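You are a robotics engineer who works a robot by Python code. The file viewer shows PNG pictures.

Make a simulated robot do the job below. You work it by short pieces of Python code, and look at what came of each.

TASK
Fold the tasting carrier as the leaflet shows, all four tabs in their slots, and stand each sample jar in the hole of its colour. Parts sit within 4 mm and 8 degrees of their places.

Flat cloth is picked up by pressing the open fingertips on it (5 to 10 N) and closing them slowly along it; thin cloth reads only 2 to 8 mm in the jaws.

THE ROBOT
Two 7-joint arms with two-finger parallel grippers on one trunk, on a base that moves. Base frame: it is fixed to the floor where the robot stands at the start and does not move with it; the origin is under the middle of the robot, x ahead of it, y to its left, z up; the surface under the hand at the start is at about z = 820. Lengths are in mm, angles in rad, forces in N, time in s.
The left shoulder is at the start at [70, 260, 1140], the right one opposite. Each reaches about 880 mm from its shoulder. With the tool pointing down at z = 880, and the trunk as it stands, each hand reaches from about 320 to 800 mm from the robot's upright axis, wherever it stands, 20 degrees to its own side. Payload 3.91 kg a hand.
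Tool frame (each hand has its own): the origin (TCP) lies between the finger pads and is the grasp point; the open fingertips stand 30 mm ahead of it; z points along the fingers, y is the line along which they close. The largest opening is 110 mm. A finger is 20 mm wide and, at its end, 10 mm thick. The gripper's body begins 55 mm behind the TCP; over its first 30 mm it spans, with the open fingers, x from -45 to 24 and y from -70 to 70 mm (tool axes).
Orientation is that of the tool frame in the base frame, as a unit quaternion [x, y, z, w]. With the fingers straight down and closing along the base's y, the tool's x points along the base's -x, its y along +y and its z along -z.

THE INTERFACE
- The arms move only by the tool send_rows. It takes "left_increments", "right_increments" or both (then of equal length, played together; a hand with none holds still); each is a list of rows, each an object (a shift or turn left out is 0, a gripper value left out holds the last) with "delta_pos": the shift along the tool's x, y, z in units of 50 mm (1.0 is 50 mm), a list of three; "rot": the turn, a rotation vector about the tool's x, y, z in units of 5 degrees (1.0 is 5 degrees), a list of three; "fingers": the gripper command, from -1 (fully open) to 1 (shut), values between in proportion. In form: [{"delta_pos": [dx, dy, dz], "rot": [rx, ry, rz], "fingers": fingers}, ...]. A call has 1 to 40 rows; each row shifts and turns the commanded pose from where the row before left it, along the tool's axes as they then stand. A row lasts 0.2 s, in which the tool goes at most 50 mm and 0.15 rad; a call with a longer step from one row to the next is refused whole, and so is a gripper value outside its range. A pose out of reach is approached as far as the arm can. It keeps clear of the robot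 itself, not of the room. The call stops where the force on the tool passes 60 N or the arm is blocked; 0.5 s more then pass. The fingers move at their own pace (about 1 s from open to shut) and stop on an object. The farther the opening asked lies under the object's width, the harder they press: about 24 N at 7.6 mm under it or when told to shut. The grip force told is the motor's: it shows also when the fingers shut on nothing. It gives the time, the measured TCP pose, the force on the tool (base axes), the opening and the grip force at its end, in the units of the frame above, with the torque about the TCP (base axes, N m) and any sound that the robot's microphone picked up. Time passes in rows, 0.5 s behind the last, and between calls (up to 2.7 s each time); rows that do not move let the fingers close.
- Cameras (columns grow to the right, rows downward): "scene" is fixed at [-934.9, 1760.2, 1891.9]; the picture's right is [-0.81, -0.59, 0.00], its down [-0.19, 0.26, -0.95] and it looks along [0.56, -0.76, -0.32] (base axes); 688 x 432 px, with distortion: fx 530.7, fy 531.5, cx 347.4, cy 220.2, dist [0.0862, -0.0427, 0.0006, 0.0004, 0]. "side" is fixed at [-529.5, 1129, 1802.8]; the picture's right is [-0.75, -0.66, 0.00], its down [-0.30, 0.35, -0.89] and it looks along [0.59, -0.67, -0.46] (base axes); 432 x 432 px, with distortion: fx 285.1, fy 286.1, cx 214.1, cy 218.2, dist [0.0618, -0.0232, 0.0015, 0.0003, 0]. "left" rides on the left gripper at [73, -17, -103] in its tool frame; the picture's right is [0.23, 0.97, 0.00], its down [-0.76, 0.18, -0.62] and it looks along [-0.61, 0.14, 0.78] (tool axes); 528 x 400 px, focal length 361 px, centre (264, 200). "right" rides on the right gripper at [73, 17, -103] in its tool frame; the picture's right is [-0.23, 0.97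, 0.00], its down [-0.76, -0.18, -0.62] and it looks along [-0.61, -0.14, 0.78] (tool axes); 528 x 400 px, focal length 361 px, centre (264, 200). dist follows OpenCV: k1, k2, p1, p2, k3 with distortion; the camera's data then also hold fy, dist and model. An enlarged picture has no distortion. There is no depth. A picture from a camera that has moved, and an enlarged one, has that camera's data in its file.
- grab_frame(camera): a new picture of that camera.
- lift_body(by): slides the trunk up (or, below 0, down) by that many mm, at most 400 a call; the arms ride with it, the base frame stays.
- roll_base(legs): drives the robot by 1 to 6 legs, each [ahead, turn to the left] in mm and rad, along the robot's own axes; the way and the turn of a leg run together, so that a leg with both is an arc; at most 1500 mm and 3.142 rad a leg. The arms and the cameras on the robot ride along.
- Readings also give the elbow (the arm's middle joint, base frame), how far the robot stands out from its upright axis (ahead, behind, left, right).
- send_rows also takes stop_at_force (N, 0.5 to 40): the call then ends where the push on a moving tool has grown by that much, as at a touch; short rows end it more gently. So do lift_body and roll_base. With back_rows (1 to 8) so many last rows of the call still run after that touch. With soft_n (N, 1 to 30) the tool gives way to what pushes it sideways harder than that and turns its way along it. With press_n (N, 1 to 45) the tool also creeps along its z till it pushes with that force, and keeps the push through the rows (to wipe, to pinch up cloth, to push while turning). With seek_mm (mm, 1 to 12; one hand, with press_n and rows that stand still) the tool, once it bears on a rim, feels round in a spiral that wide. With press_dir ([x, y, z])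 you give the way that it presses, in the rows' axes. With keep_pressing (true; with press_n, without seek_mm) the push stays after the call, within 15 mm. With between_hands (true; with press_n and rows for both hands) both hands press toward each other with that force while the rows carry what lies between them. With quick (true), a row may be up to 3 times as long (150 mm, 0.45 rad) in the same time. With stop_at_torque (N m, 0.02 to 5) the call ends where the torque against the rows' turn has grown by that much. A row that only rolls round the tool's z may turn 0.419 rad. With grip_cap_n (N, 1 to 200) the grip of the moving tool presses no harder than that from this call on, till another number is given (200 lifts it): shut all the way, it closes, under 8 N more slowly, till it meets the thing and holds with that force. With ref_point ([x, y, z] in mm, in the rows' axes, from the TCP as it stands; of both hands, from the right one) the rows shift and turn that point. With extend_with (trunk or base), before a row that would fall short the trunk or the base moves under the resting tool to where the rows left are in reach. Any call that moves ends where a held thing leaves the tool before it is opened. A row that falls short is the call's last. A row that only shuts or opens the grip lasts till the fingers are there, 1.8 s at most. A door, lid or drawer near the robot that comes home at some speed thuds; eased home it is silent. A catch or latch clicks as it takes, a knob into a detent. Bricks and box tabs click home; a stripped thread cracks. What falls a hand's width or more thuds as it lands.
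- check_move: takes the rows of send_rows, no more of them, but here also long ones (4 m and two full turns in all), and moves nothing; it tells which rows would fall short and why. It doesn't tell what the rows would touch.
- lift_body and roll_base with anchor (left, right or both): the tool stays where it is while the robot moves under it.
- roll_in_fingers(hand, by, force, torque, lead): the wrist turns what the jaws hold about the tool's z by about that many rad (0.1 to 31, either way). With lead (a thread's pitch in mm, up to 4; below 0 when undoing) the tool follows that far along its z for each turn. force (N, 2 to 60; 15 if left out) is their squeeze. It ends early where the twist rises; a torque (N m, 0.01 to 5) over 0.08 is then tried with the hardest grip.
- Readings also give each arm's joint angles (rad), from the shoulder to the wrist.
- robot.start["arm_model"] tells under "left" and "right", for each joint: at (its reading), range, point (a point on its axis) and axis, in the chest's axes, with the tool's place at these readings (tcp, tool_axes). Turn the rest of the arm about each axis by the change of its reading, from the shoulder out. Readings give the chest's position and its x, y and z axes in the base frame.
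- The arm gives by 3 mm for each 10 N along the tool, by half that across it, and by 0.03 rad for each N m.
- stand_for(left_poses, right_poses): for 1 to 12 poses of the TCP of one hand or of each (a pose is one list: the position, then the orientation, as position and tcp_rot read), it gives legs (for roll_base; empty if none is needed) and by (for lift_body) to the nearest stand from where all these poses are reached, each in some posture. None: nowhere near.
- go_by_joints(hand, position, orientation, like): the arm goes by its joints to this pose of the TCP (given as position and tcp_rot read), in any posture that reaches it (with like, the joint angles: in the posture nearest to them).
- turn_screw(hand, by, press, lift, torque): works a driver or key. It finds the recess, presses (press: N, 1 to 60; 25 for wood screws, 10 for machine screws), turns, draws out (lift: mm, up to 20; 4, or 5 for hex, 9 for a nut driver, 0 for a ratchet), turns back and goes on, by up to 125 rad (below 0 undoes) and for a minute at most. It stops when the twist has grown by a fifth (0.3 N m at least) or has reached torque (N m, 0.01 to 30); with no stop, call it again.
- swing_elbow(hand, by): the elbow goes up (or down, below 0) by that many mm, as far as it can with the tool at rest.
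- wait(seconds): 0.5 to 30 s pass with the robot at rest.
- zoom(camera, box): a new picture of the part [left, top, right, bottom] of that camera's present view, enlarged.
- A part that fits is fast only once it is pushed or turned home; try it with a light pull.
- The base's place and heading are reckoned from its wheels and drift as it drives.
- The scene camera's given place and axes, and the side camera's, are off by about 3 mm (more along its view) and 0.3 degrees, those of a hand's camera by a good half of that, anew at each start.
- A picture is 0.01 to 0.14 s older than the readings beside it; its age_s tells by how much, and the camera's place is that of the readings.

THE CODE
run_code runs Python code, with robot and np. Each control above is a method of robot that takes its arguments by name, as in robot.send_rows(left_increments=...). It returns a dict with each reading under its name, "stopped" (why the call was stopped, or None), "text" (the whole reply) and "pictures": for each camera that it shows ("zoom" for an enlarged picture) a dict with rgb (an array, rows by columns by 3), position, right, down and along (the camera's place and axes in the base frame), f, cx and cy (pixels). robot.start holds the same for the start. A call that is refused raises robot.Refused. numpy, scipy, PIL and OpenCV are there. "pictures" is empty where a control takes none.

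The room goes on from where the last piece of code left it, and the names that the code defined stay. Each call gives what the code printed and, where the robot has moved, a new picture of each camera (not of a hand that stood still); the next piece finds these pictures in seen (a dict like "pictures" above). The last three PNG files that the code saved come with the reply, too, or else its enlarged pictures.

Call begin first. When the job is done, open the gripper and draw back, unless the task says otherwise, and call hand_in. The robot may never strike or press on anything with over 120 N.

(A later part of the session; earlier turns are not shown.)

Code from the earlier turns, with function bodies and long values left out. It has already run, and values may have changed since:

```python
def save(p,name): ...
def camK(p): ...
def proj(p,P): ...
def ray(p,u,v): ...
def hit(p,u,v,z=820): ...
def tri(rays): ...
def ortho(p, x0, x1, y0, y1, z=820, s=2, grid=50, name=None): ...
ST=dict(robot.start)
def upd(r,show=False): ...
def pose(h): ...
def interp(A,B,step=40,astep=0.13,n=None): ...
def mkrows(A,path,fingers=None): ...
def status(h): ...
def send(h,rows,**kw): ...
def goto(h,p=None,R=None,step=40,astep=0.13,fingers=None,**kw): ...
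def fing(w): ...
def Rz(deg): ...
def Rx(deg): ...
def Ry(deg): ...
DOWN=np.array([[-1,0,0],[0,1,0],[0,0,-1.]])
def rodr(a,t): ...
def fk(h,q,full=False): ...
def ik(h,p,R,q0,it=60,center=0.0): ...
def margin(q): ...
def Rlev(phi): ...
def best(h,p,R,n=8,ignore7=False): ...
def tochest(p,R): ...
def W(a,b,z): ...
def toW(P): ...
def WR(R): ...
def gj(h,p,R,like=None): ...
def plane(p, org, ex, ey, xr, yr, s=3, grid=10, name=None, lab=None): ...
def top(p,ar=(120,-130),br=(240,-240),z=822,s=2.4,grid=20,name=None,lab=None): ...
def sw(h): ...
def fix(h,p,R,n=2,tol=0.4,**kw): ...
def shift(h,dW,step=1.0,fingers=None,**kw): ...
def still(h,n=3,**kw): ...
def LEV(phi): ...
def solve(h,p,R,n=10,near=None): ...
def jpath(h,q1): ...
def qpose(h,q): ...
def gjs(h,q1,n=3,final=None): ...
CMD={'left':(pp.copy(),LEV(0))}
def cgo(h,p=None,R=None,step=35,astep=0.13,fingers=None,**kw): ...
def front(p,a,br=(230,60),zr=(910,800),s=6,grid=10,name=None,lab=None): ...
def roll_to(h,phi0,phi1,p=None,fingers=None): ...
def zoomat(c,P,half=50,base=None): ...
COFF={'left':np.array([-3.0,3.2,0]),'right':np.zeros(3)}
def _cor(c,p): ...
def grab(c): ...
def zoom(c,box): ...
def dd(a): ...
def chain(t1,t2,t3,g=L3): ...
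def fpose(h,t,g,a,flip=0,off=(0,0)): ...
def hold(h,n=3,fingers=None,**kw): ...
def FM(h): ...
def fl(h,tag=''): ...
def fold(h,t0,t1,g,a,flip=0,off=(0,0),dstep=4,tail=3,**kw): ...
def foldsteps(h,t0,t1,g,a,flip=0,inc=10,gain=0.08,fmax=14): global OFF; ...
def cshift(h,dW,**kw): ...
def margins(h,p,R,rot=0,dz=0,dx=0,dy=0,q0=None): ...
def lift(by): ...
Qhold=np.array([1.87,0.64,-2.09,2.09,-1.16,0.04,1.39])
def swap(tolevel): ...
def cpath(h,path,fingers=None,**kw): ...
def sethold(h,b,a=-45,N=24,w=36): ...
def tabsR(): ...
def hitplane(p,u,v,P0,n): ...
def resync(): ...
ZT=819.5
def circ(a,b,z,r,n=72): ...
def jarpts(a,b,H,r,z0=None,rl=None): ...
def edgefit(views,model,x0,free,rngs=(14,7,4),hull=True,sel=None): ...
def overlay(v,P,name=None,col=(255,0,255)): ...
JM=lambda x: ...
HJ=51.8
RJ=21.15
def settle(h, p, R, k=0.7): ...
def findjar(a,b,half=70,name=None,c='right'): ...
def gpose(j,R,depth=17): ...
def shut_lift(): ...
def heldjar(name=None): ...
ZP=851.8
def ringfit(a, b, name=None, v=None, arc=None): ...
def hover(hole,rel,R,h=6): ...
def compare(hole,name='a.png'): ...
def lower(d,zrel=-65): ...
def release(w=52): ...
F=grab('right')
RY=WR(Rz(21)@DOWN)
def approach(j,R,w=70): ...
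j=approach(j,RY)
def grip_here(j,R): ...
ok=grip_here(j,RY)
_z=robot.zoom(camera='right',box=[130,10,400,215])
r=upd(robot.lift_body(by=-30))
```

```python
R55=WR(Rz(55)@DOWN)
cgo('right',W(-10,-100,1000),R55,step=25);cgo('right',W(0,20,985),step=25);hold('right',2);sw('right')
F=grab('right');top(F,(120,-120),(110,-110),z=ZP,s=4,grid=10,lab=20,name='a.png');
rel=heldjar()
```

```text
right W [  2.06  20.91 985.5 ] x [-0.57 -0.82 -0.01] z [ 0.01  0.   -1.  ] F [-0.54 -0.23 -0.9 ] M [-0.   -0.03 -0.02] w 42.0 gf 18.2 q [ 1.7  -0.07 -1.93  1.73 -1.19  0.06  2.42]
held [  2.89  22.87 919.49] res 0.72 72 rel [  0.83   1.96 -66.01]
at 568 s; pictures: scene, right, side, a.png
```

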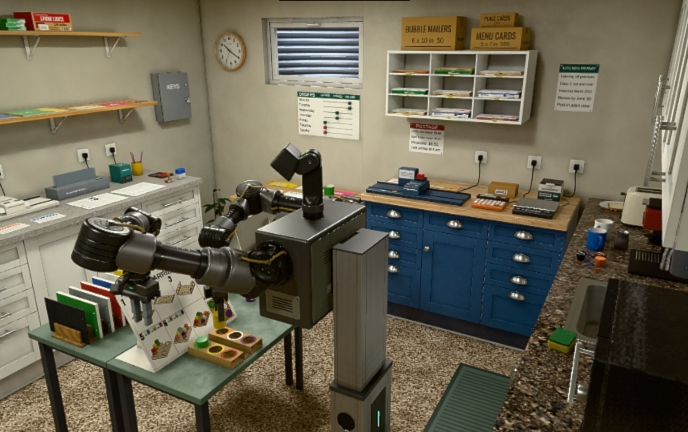

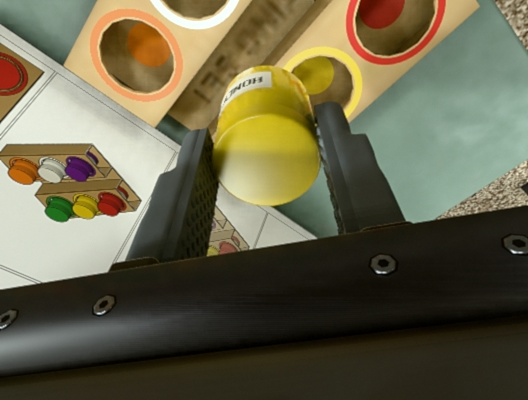

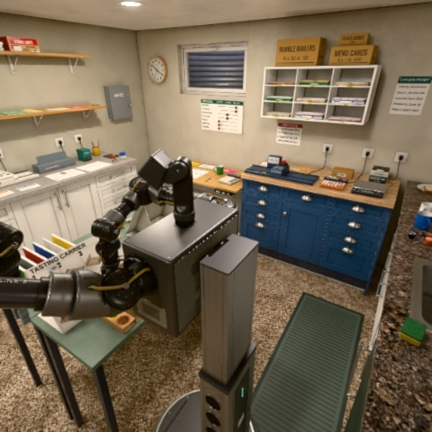

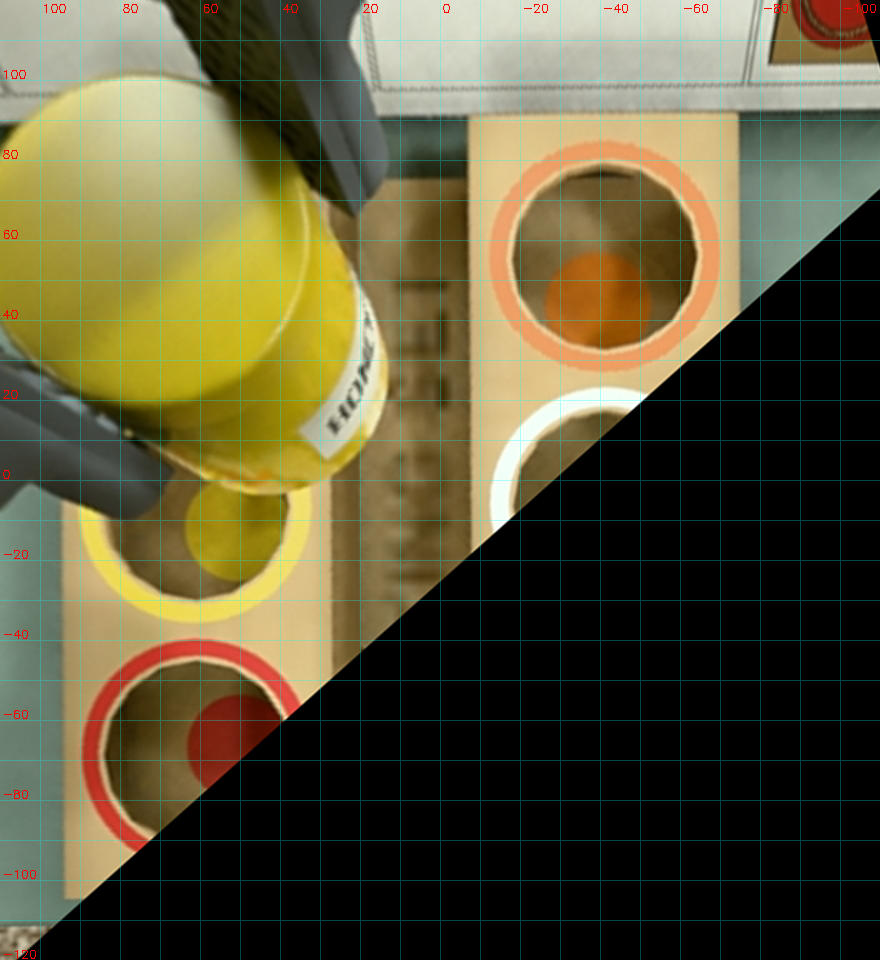

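```python
HOLE={'yellow':(-6.8,61.2),'red':(-68.4,60.8),'orange':(56,-41),'white':(-5.6,-41.3),'purple':(-67.2,-41.7)}
def heldjar(name=None,zrel=-65):
    v=zoom('right',[130,10,400,215]);p,R=pose('right')
    tip=toW(p+30*R[:,2]);x0=[tip[0],tip[1],HJ,RJ,p[2]+zrel]
    M=lambda x:jarpts(x[0],x[1],x[2],x[3],z0=x[4])
    x,e,n=edgefit([v],M,x0,[0,1],rngs=(14,8,4,3))
    if name: overlay(v,M(x),name)
    B=W(x[0],x[1],x[4]);print('held',x[[0,1,4]],'res',round(e,2),n,'rel',toW(B)-toW(p),'tool',R.T@(B-p));return B-p
rel=heldjar();hole=np.array(HOLE['yellow'])
hover(hole,rel,R55);sw('right')
d,x,rel=compare(hole)
```

```text
held [  2.67  22.32 920.5 ] res 0.75 72 rel [  0.62   1.4  -65.  ] tool [-1.17  0.5  65.01]
right W [ -6.03  59.87 921.8 ] x [-0.57 -0.82 -0.01] z [ 0.01  0.   -1.  ] F [ 1.47  0.4  -1.8 ] M [0.01 0.01 0.  ] w 42.0 gf 18.1 q [ 1.57 -0.2  -2.01  1.55 -1.13  0.01  2.38]
held [ -5.55  62.76 856.8 ] res 0.5 72 rel [  0.48   2.89 -65.  ] tool [-2.3   1.48 65.01]
ring [-7.61 62.76] res 0.03 34
jar bottom [ -5.55  62.76 856.8 ] need [-2.06 -0.01]
at 571 s; pictures: scene, right, side, a.png
```

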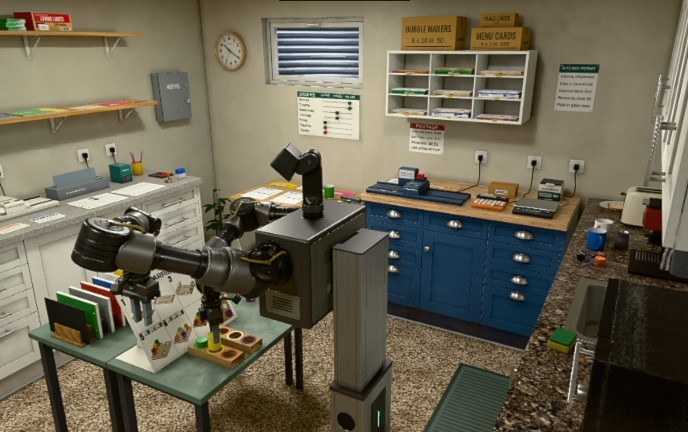

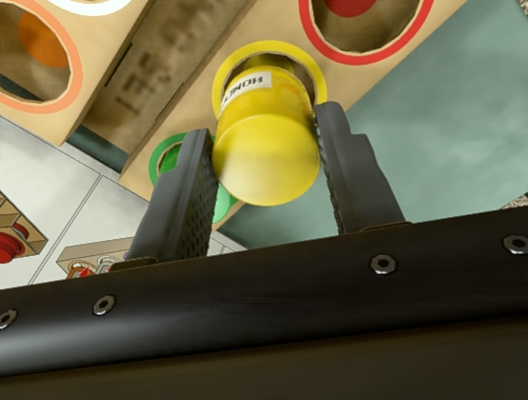

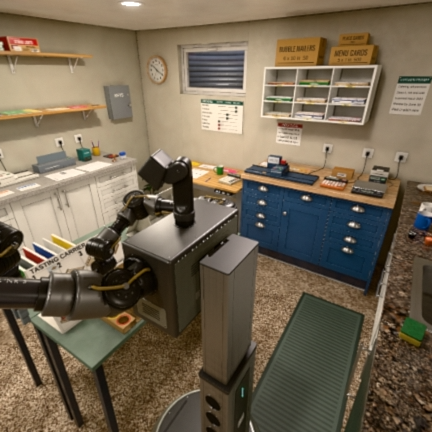

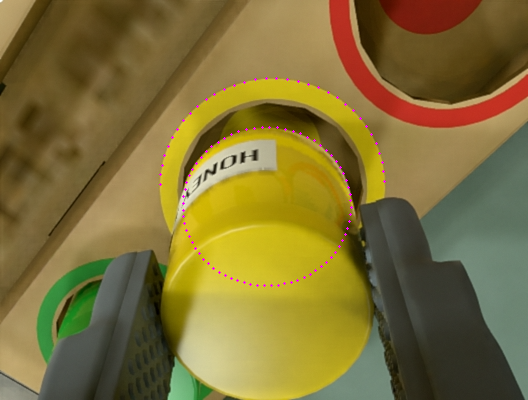

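```python
def compare(hole,name='a.png',zrel=-65):
    v=zoom('right',[120,5,410,225]);R=CMD['right'][1]
    p=np.array(v['position'])-R@(np.array([73,17,-103.])+COFF['right'])
    tip=toW(p+30*R[:,2]);M=lambda x:jarpts(x[0],x[1],x[2],x[3],z0=x[4])
    xj,e,n=edgefit([v],M,[tip[0],tip[1],HJ,RJ,p[2]+zrel],[0,1],rngs=(14,8,4,3))
    x,v,P=ringfit(*hole,v=v);overlay(v,np.vstack([P,M(xj)[::2]]),name)
    print('jar',xj[[0,1,4]],'res',round(e,2),'tool',R.T@(W(xj[0],xj[1],xj[4])-p),'need',x-xj[:2]);return x-xj[:2],x
cshift('right',[-1.7,0,0],step=1);hold('right',2)
d,x=compare(x)
if np.linalg.norm(d)<1.6:
    ok=lower(d*0.7);print(ok);save(zoom('right',[130,0,400,205]),'b.png')
```

```text
ring [-6.59 62.57] res 0.25 34
jar [ -5.75  63.03 858.21] res 0.51 tool [-2.5  -0.91 65.  ] need [-0.84 -0.46]
STOPPED: stopped in row 10 (right hand): the force on the tool changed by as much as was asked; the commanded pose now lies on the row's line, as far along as the tool got
right W [ -7.83  57.8  887.2 ] x [-0.57 -0.82 -0.01] z [ 0.01  0.   -1.  ] F [1.02 0.06 0.4 ] M [-0.03  0.   -0.03] w 42.0 gf 17.7 q [ 1.5  -0.21 -2.05  1.49 -1.1  -0.04  2.34]
bottom z 822.2
True
at 581 s; pictures: scene, right, side, a.png, b.png
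```

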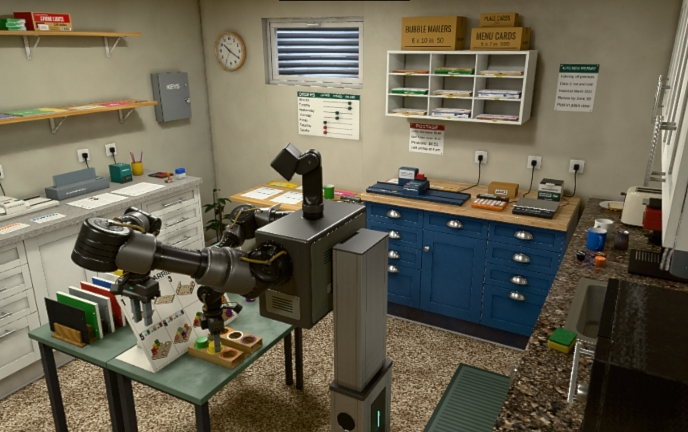

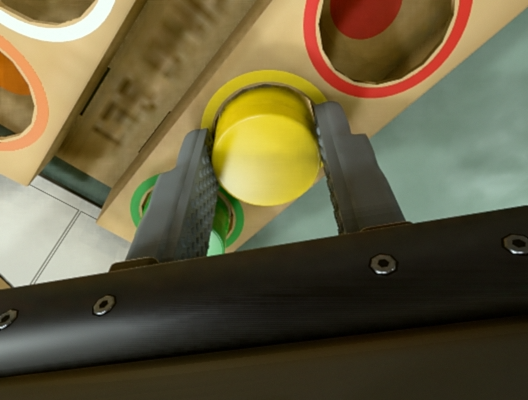

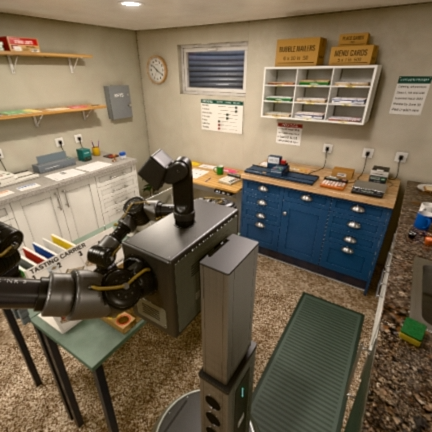

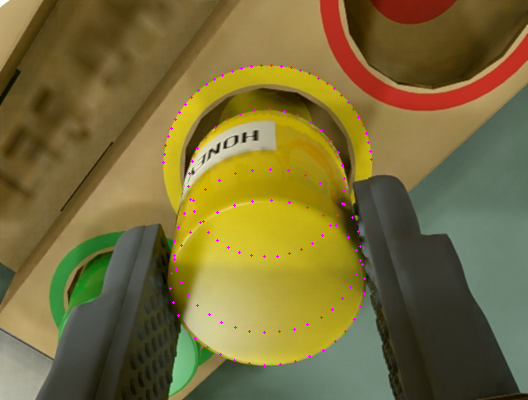

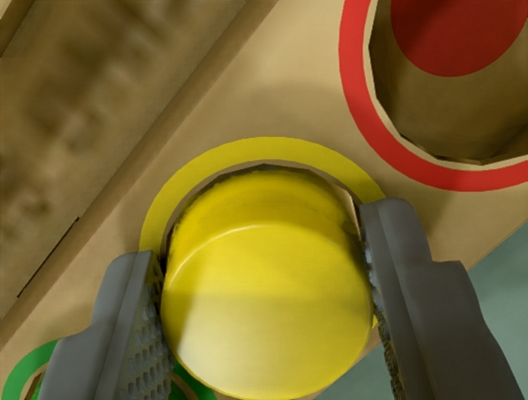

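```python
release(49)
cgo('right',W(-30,-150,1010),R55,fingers=fing(70));cgo('right',W(-50,-460,1010),R55);hold('right',2);sw('right')
F=grab('right');top(F,(200,-140),(-250,-560),z=ZT+HJ,s=2.5,grid=20,name='a.png');
```

```text
right W [ -7.79  58.09 887.  ] x [-0.57 -0.82 -0.01] z [ 0.01  0.   -1.  ] F [-0.66 -0.41  0.  ] M [ 0.01 -0.03  0.04] w 48.8 gf 0.0 q [ 1.5  -0.21 -2.05  1.49 -1.1  -0.04  2.34]
right W [ -52.47 -458.22 1013.7 ] x [-0.58 -0.82 -0.  ] z [ 0.01 -0.   -1.  ] F [ 0.43 -0.56  0.5 ] M [ 0.02 -0.02  0.01] w 70.1 gf 0.0 q [ 1.89  1.28 -2.07  2.15 -1.36 -0.03  1.48]
at 589 s; pictures: scene, right, side, a.png
```

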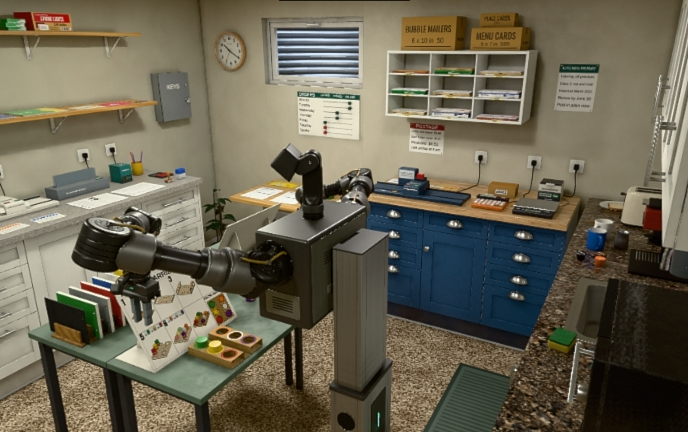

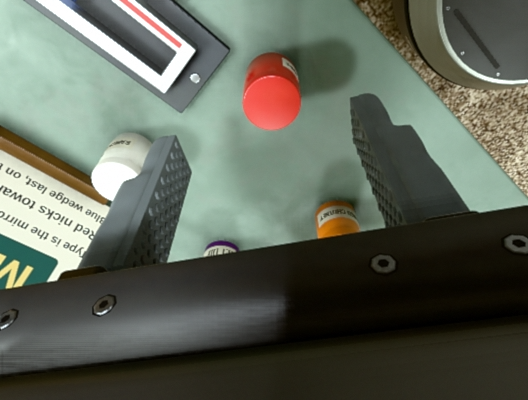

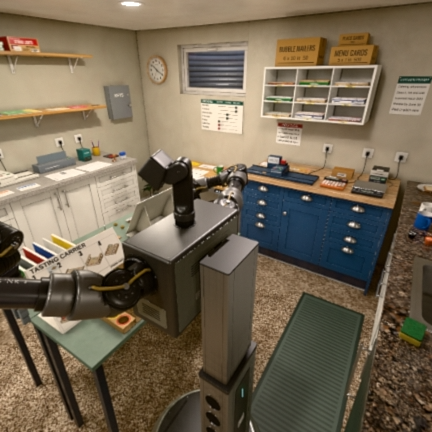

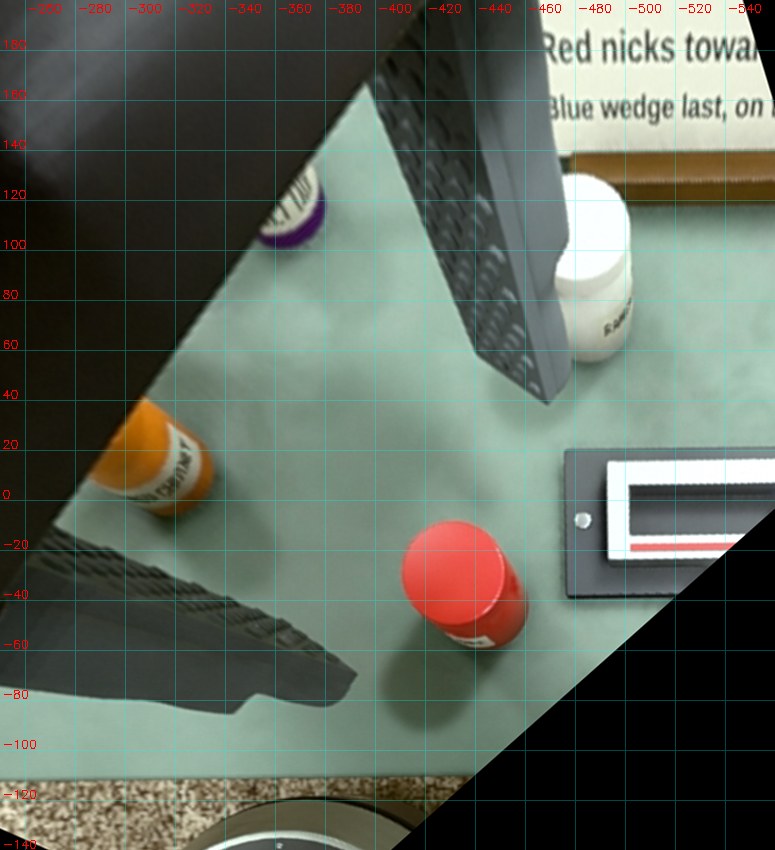

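```python
j,e,n=findjar(-29,-431,half=60)
j=approach(j,R55)
ok=grip_here(j,R55);print(ok)
if ok: rel=heldjar('a.png')
```

```text
jar [ -28.69 -430.53] res 0.93 72
jar [ -28.84 -431.43] res 0.87 72
right W [ -29.37 -431.81  921.5 ] x [-0.58 -0.82 -0.  ] z [ 0. -0. -1.] F [ 0.55  0.33 -0.5 ] M [0.02 0.01 0.02] w 70.1 gf 0.1 q [ 1.61  1.12 -2.11  1.99 -1.1  -0.18  1.46]
jar [ -29.59 -431.86] res 0.88 72
jar [ -29.71 -432.63] res 0.51 72
right W [ -31.01 -433.4   884.4 ] x [-0.57 -0.82 -0.  ] z [ 0.  0. -1.] F [0.32 0.86 0.8 ] M [ 0.08 -0.02  0.04] w 42.0 gf 18.5 q [ 1.51  1.09 -2.11  1.92 -1.01 -0.22  1.41]
right W [ -30.88 -432.51  895.6 ] x [-0.57 -0.82  0.  ] z [ 0. -0. -1.] F [ 0.22 -0.64 -0.9 ] M [ 0.04 -0.01 -0.01] w 42.0 gf 18.7 q [ 1.54  1.1  -2.1   1.95 -1.04 -0.21  1.42]
True
held [ -31.32 -431.06  830.6 ] res 0.8 72 rel [ -0.43   1.45 -65.  ] tool [-1.01  1.3  65.  ]
at 602 s; pictures: scene, right, side, b.png, a.png
```

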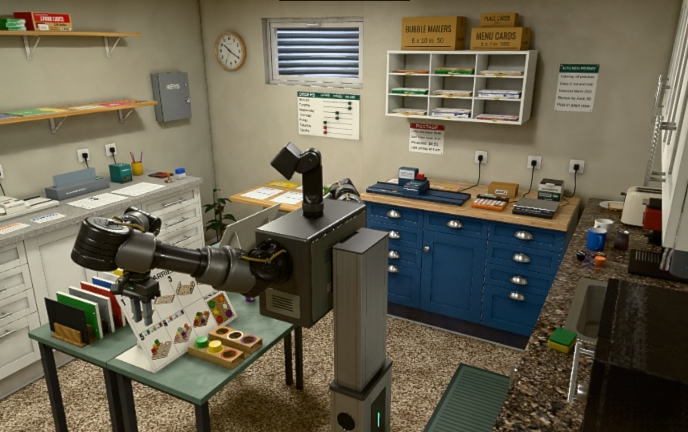

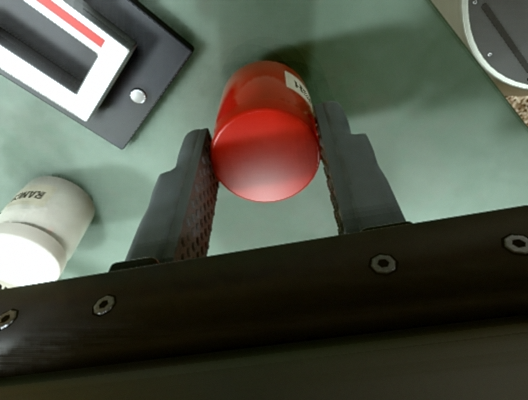

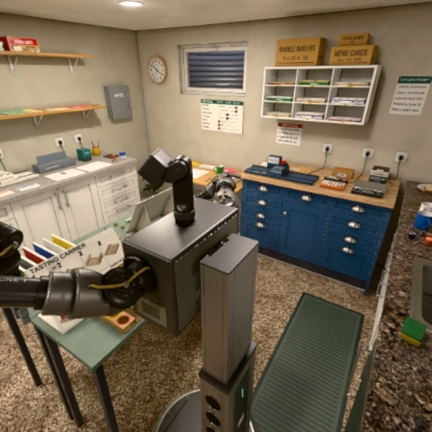

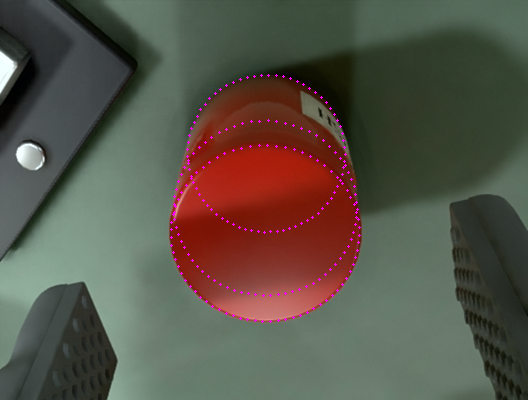

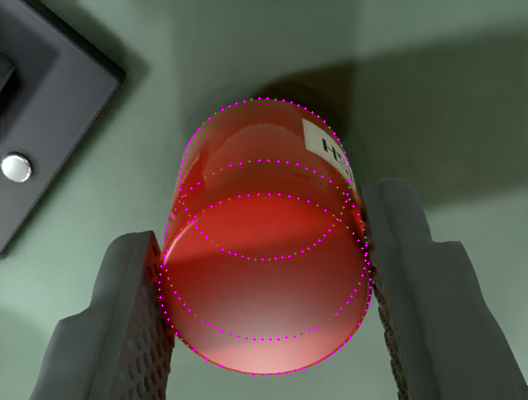

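```python
R65=WR(Rz(65)@DOWN)
def carry(col,R,zc=975):
    hole=np.array(HOLE[col]);rl=np.array([0,0,-65.])+R@np.array([-1.3,0,0])
    p=CMD['right'][0].copy();p[2]=zc;r=cgo('right',p,step=15)
    if r['stopped']:return None
    p=toW(p)
    if p[0]>40: r=cgo('right',W(20,min(p[1],-300),zc),step=25)
    p=W(hole[0],hole[1],0)-rl;p[2]=zc;r=cgo('right',p,R,step=25)
    if r['stopped']:return None
    p[2]=ZP+6+65
    cgo('right',p+np.array([0,0,25]),step=15);r=cgo('right',p,step=4,stop_at_force=4);hold('right',2);sw('right')
    if r['stopped']:return None
    return compare(hole)
d,x=carry('red',R65)
```

```text
right W [-70.38  59.5  921.9 ] x [-0.42 -0.91 -0.01] z [ 0.    0.01 -1.  ] F [-0.5   0.07 -1.4 ] M [-0.01  0.    0.01] w 42.0 gf 18.1 q [ 1.54 -0.21 -1.96  1.75 -1.19 -0.1   2.4 ]
ring [-68.64  61.9 ] res 0.04 34
jar [-69.61  61.43 855.71] res 0.59 tool [-1.26 -0.   65.  ] need [0.96 0.47]
at 612 s; pictures: scene, right, side, a.png
```

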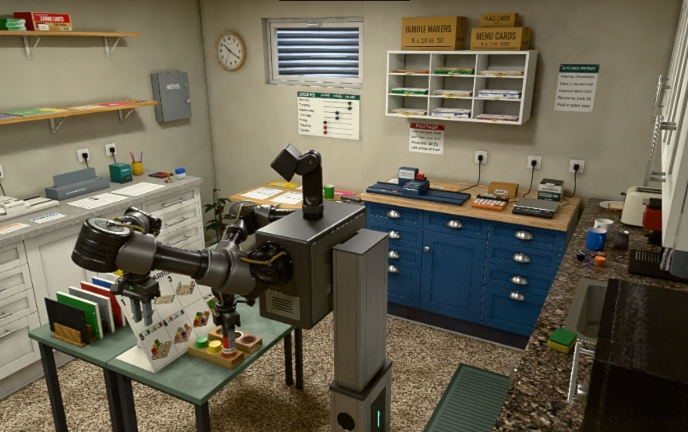

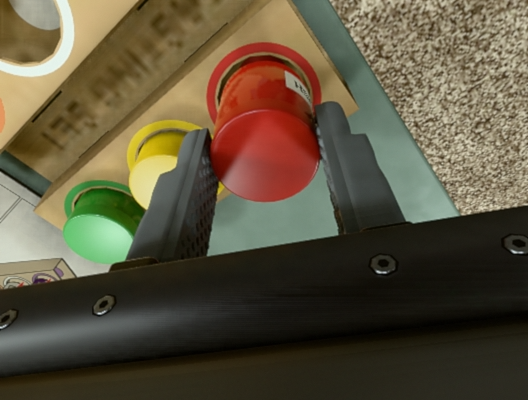

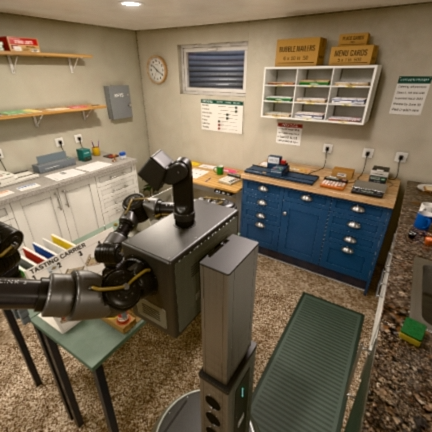

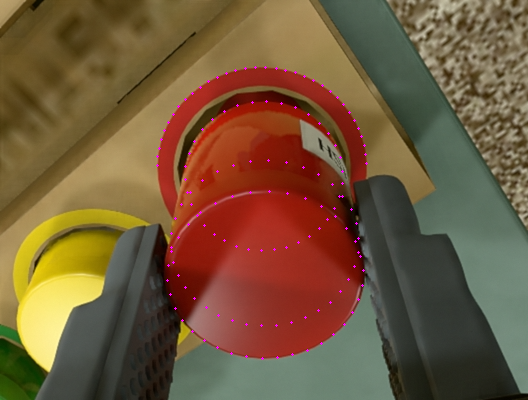

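```python
ok=lower(d*0.8);print(ok);save(zoom('right',[130,0,400,205]),'c.png')
if ok and abs(pose('right')[0][2]-65-822.5)<2.5:
    release(48)
    cgo('right',W(-30,-100,1000),R55,fingers=fing(70));cgo('right',W(20,-300,1010),R55);hold('right',2);sw('right')
    F=grab('right');top(F,(220,-100),(-150,-460),z=ZT+HJ,s=2.5,grid=20,name='a.png');
```

```text
STOPPED: stopped in row 9 (right hand): the force on the tool changed by as much as was asked; the commanded pose now lies on the row's line, as far along as the tool got
right W [-68.96  59.51 888.1 ] x [-0.42 -0.91 -0.01] z [ 0.    0.01 -1.  ] F [ 0.07 -0.21 -0.1 ] M [-0.02  0.03 -0.02] w 42.0 gf 18.0 q [ 1.47 -0.22 -2.01  1.68 -1.16 -0.15  2.35]
bottom z 823.1
True
right W [-68.92  59.81 887.9 ] x [-0.42 -0.91 -0.01] z [ 0.    0.01 -1.  ] F [-0.6  -0.72  0.2 ] M [ 0.    0.01 -0.02] w 48.0 gf 0.0 q [ 1.47 -0.22 -2.01  1.68 -1.16 -0.14  2.35]
right W [  18.78 -299.82 1010.1 ] x [-0.57 -0.82  0.  ] z [ 0. -0. -1.] F [0.13 0.18 0.3 ] M [ 0.01 -0.03 -0.03] w 69.8 gf 0.0 q [ 1.83  0.76 -2.07  2.09 -1.21  0.01  1.91]
at 628 s; pictures: scene, right, side, c.png, a.png
```

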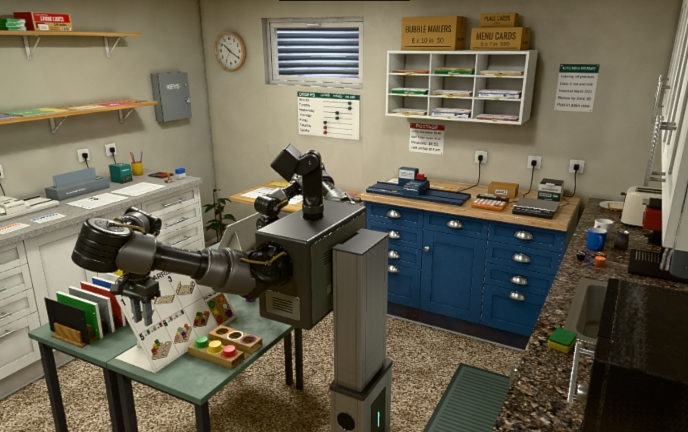

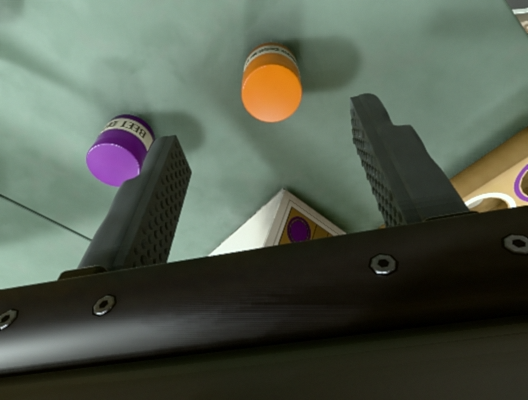

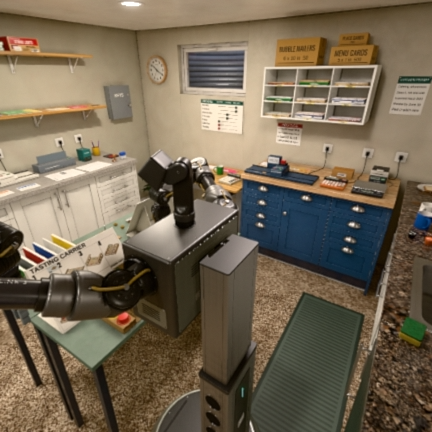

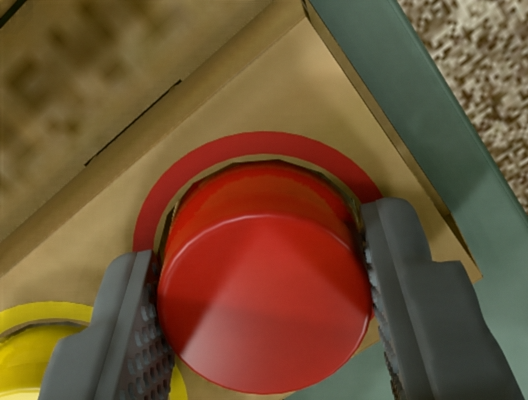

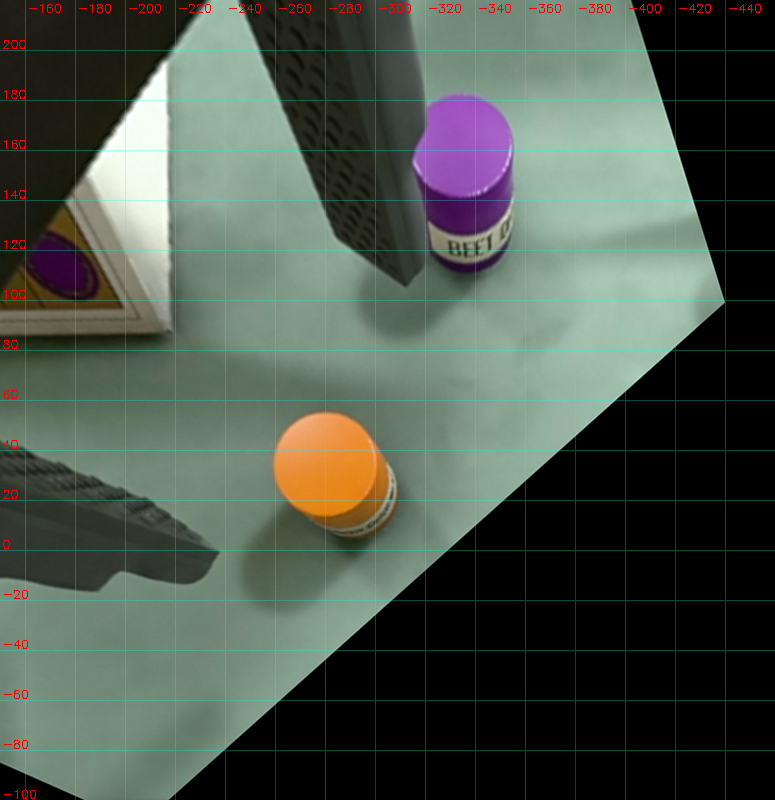

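```python
j,e,n=findjar(34.5,-280,half=60)
j=approach(j,R55)
ok=grip_here(j,R55);print(ok)
if ok: d,x=carry('orange',R55)
```

```text
jar [  34.68 -279.25] res 1.25 72
jar [  35.15 -279.36] res 1.23 72
right W [  35.1  -279.45  919.5 ] x [-0.57 -0.82  0.  ] z [-0. -0. -1.] F [-0.49 -0.64 -1.5 ] M [-0.   -0.02  0.01] w 69.8 gf 0.2 q [ 1.64  0.66 -2.11  1.92 -1.08 -0.11  1.84]
jar [  35.98 -280.17] res 0.41 72
jar [  35.53 -279.61] res 0.6 72
right W [  35.93 -279.26  884.7 ] x [-0.57 -0.82  0.  ] z [-0. -0. -1.] F [-0.24 -0.27  0.7 ] M [ 0.    0.01 -0.02] w 41.7 gf 18.2 q [ 1.58  0.63 -2.16  1.85 -1.01 -0.15  1.8 ]
right W [  35.63 -280.73  893.4 ] x [-0.57 -0.82  0.  ] z [-0. -0. -1.] F [-0.69  0.1  -0.9 ] M [-0.01  0.06 -0.03] w 41.7 gf 19.0 q [ 1.6   0.64 -2.15  1.87 -1.03 -0.14  1.81]
True
right W [ 54.79 -42.13 921.3 ] x [-0.57 -0.82 -0.01] z [ 0.    0.01 -1.  ] F [-0.77  0.31 -1.1 ] M [-0.01  0.02  0.02] w 41.7 gf 18.6 q [ 1.59  0.07 -2.02  1.6  -1.12  0.01  2.16]
ring [ 57.27 -40.63] res 0.03 34
jar [ 55.82 -41.27 856.01] res 0.55 tool [-0.03  0.   65.  ] need [1.45 0.65]
at 649 s; pictures: scene, right, side, b.png, a.png
```

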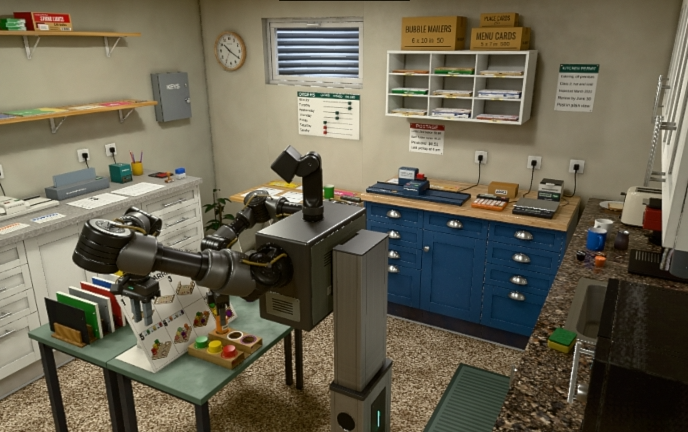

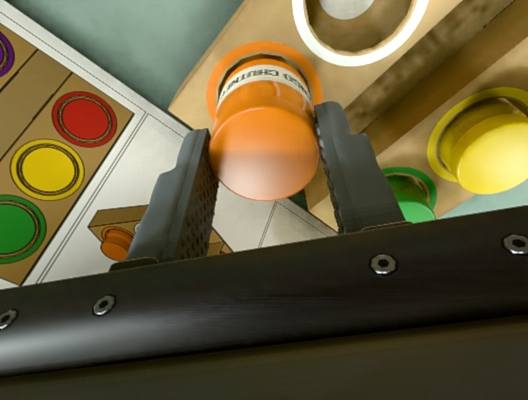

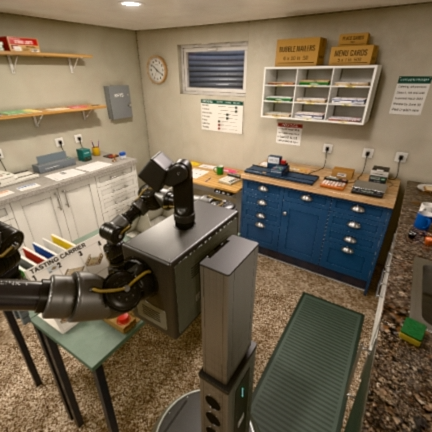

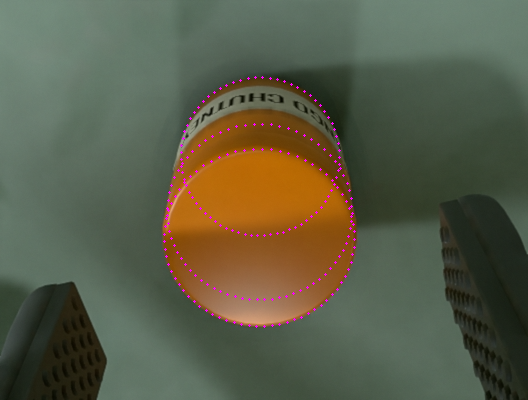

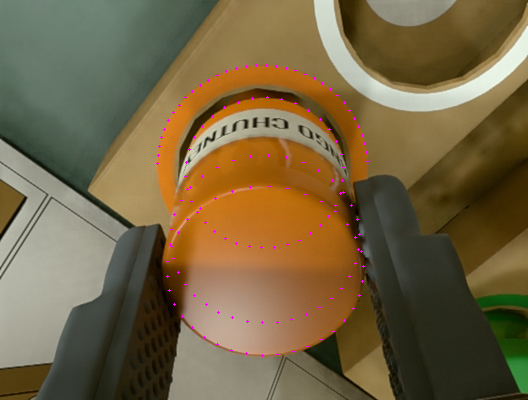

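```python
ok=lower(d*0.8);print(ok);save(zoom('right',[130,0,400,205]),'c.png')
R5=WR(Rz(5)@DOWN)
if ok and abs(pose('right')[0][2]-65-822.5)<2.5:
    release(50)
    cgo('right',W(10,-100,1000),R55,fingers=fing(70));cgo('right',W(20,-330,1020),R55);cgo('right',W(70,-480,1030),R5);hold('right',2);sw('right')
    F=grab('right');top(F,(280,-20),(-330,-630),z=ZT+HJ,s=2.5,grid=20,name='a.png');
    zs=zoom('scene',[240,235,310,300]);save(zs,'b.png')
```

```text
STOPPED: stopped in row 9 (right hand): the force on the tool changed by as much as was asked; the commanded pose now lies on the row's line, as far along as the tool got
right W [ 57.98 -40.95 887.4 ] x [-0.57 -0.82 -0.  ] z [ 0.  0. -1.] F [ 0.22 -0.64  2.4 ] M [-0.06  0.02 -0.03] w 41.7 gf 18.9 q [ 1.52  0.05 -2.05  1.53 -1.09 -0.03  2.12]
bottom z 822.4
True
right W [ 58.11 -40.76 887.2 ] x [-0.57 -0.82 -0.  ] z [ 0.  0. -1.] F [-0.07  0.21  0.2 ] M [-0.02  0.   -0.02] w 50.2 gf 0.0 q [ 1.52  0.05 -2.05  1.53 -1.09 -0.03  2.12]
right W [  70.82 -480.66 1030.4 ] x [-1.   -0.08  0.  ] z [-0.  0. -1.] F [ 0.91 -0.02  0.  ] M [ 0.02 -0.01  0.02] w 70.0 gf 0.0 q [ 1.88  1.03 -2.09  1.64 -1.31  0.14  2.09]
at 666 s; pictures: scene, right, side, c.png, a.png, b.png
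```

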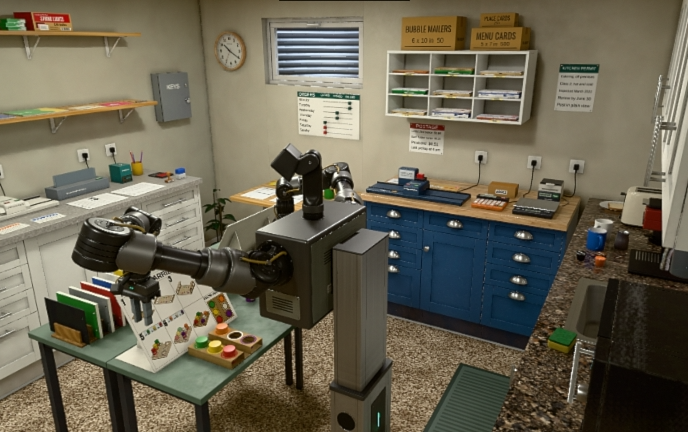

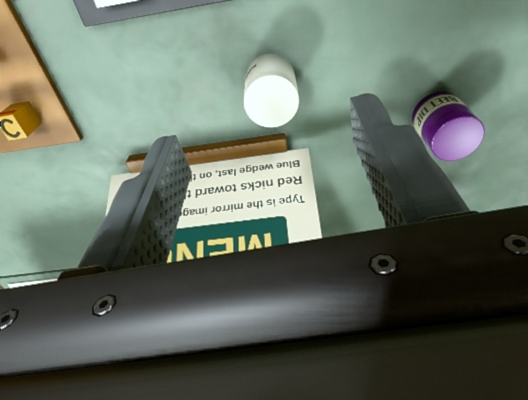

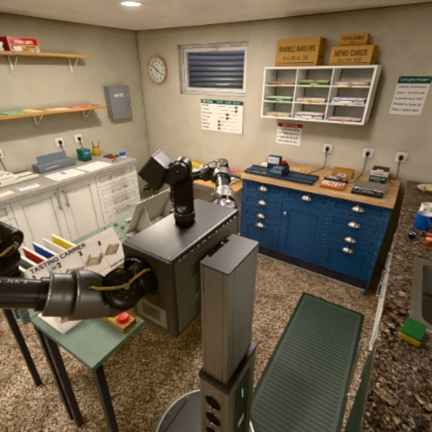

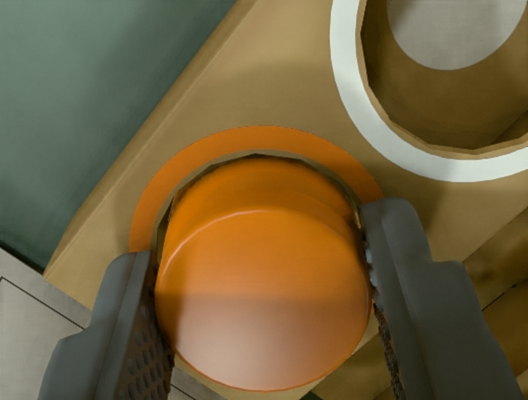

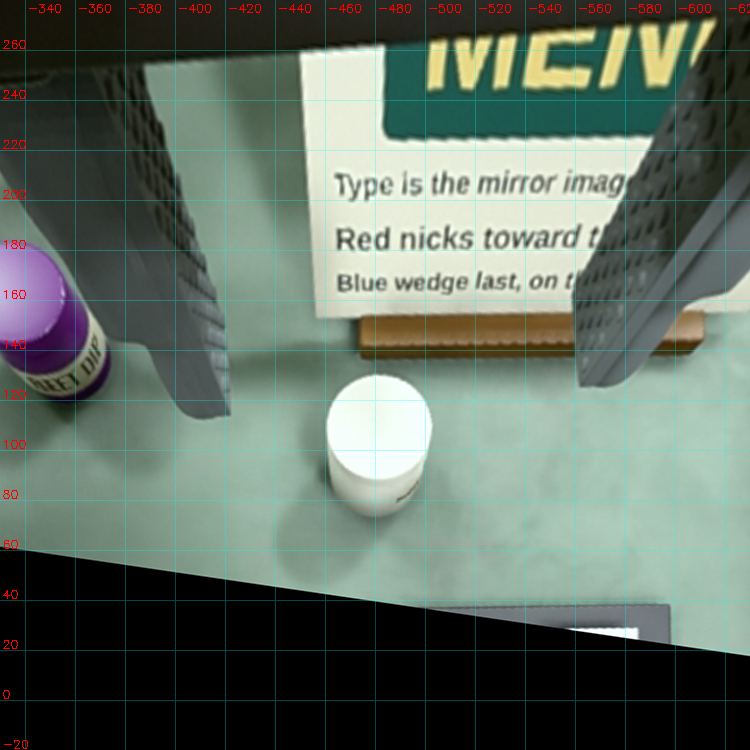

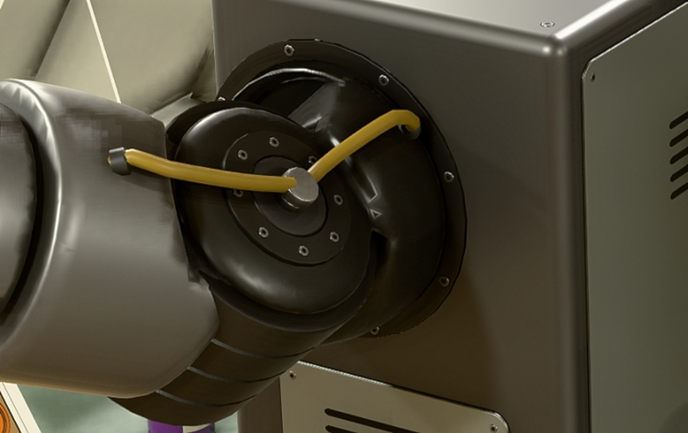

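```python
j,e,n=findjar(109.5,-481.5,half=60)
j=approach(j,R5)
ok=grip_here(j,R5);print(ok)
if ok: d,x=carry('white',R55)
```

```text
jar [ 110.15 -481.29] res 0.5 72
jar [ 111.17 -480.67] res 0.95 72
right W [ 110.1 -482.   920. ] x [-1.   -0.08  0.  ] z [-0.  0. -1.] F [0.56 1.13 1.2 ] M [0.01 0.01 0.02] w 70.0 gf 0.0 q [ 1.6   0.88 -2.12  1.34 -1.06  0.14  2.  ]
jar [ 110.9  -482.37] res 0.84 72
jar [ 110.06 -481.15] res 0.01 72
right W [ 109.91 -483.39  883.2 ] x [-1.   -0.09 -0.  ] z [ 0. -0. -1.] F [-0.22  0.64  0.4 ] M [ 0.    0.02 -0.02] w 42.1 gf 18.9 q [ 1.54  0.84 -2.16  1.29 -0.97  0.14  1.99]
right W [ 110.32 -482.64  893.9 ] x [-1.   -0.09 -0.  ] z [ 0. -0. -1.] F [ 0.59 -0.08 -1.5 ] M [0.   0.01 0.01] w 42.1 gf 18.8 q [ 1.57  0.85 -2.16  1.31 -1.    0.14  1.99]
True
right W [ -7.34 -41.79 920.3 ] x [-0.57 -0.82 -0.  ] z [-0.  0. -1.] F [-0.25 -0.37 -1.3 ] M [ 0.    0.   -0.01] w 42.1 gf 18.9 q [ 1.57  0.07 -2.01  1.82 -1.14 -0.1   2.36]
ring [ -6.16 -40.81] res 0.04 34
jar [ -8.05 -40.8  855.8 ] res 1.55 tool [-0.15  0.21 65.  ] need [ 1.89 -0.01]
at 690 s; pictures: scene, right, side, b.png, a.png
```

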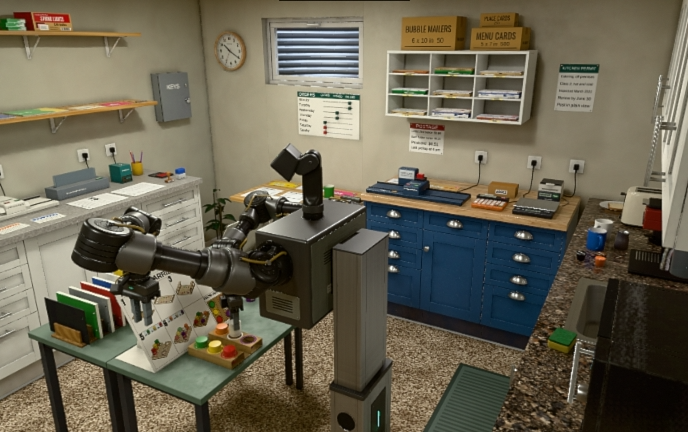

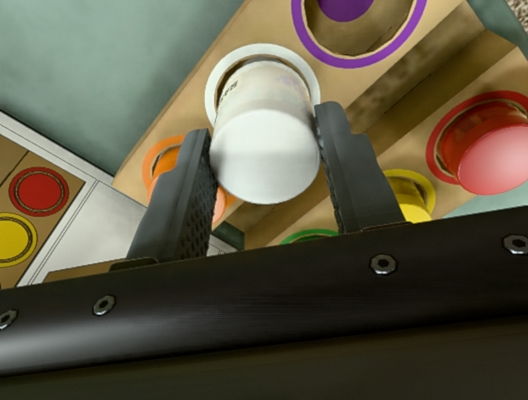

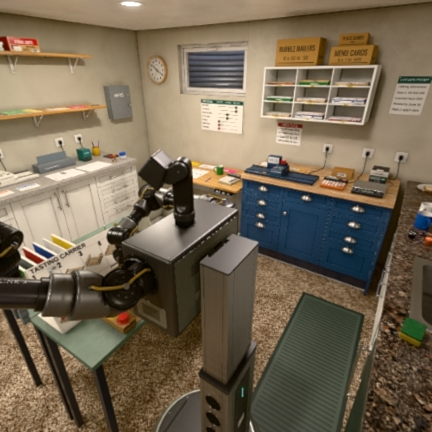

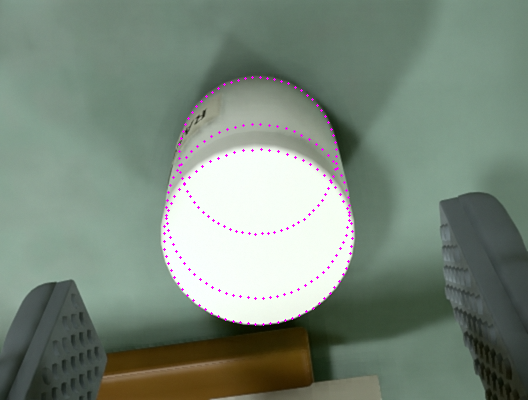

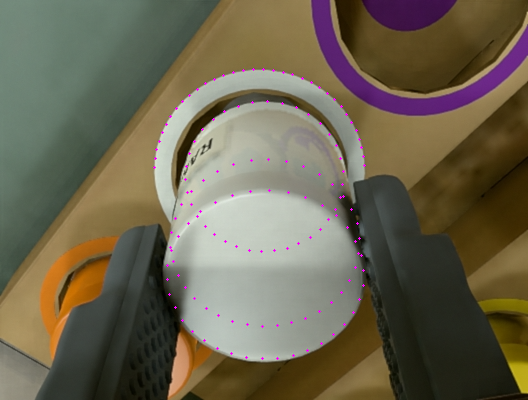

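```python
ok=lower(d*0.85,zrel=-64);print(ok);save(zoom('right',[130,0,400,205]),'c.png')
if ok and abs(pose('right')[0][2]-64-822.5)<2.5:
    release(49)
    cgo('right',W(0,-100,1000),R55,fingers=fing(70));cgo('right',W(20,-340,1010),R55);cgo('right',W(150,-350,1010),R55);hold('right',2);sw('right')
    F=grab('right');top(F,(280,40),(-200,-460),z=ZT+HJ,s=2.5,grid=20,name='a.png');
```

```text
STOPPED: stopped in row 7 (right hand): the force on the tool changed by as much as was asked; the commanded pose now lies on the row's line, as far along as the tool got
right W [ -6.47 -43.53 885.9 ] x [-0.57 -0.82 -0.  ] z [-0.  0. -1.] F [1.57 0.39 0.3 ] M [ 0.01 -0.03  0.01] w 42.1 gf 18.7 q [ 1.5   0.06 -2.04  1.75 -1.11 -0.15  2.3 ]
bottom z 821.9
True
right W [ -6.34 -43.34 885.7 ] x [-0.57 -0.82  0.  ] z [-0.  0. -1.] F [-0.97 -0.47  1.3 ] M [0.01 0.01 0.01] w 49.0 gf 0.1 q [ 1.5   0.06 -2.04  1.75 -1.11 -0.15  2.3 ]
right W [ 153.12 -348.51 1010.5 ] x [-0.57 -0.82  0.  ] z [ 0. -0. -1.] F [ 0.08 -0.92 -0.7 ] M [-0.01  0.04 -0.01] w 70.3 gf 0.0 q [ 1.77  0.64 -2.09  1.44 -1.2   0.21  1.42]
at 708 s; pictures: scene, right, side, c.png, a.png
```

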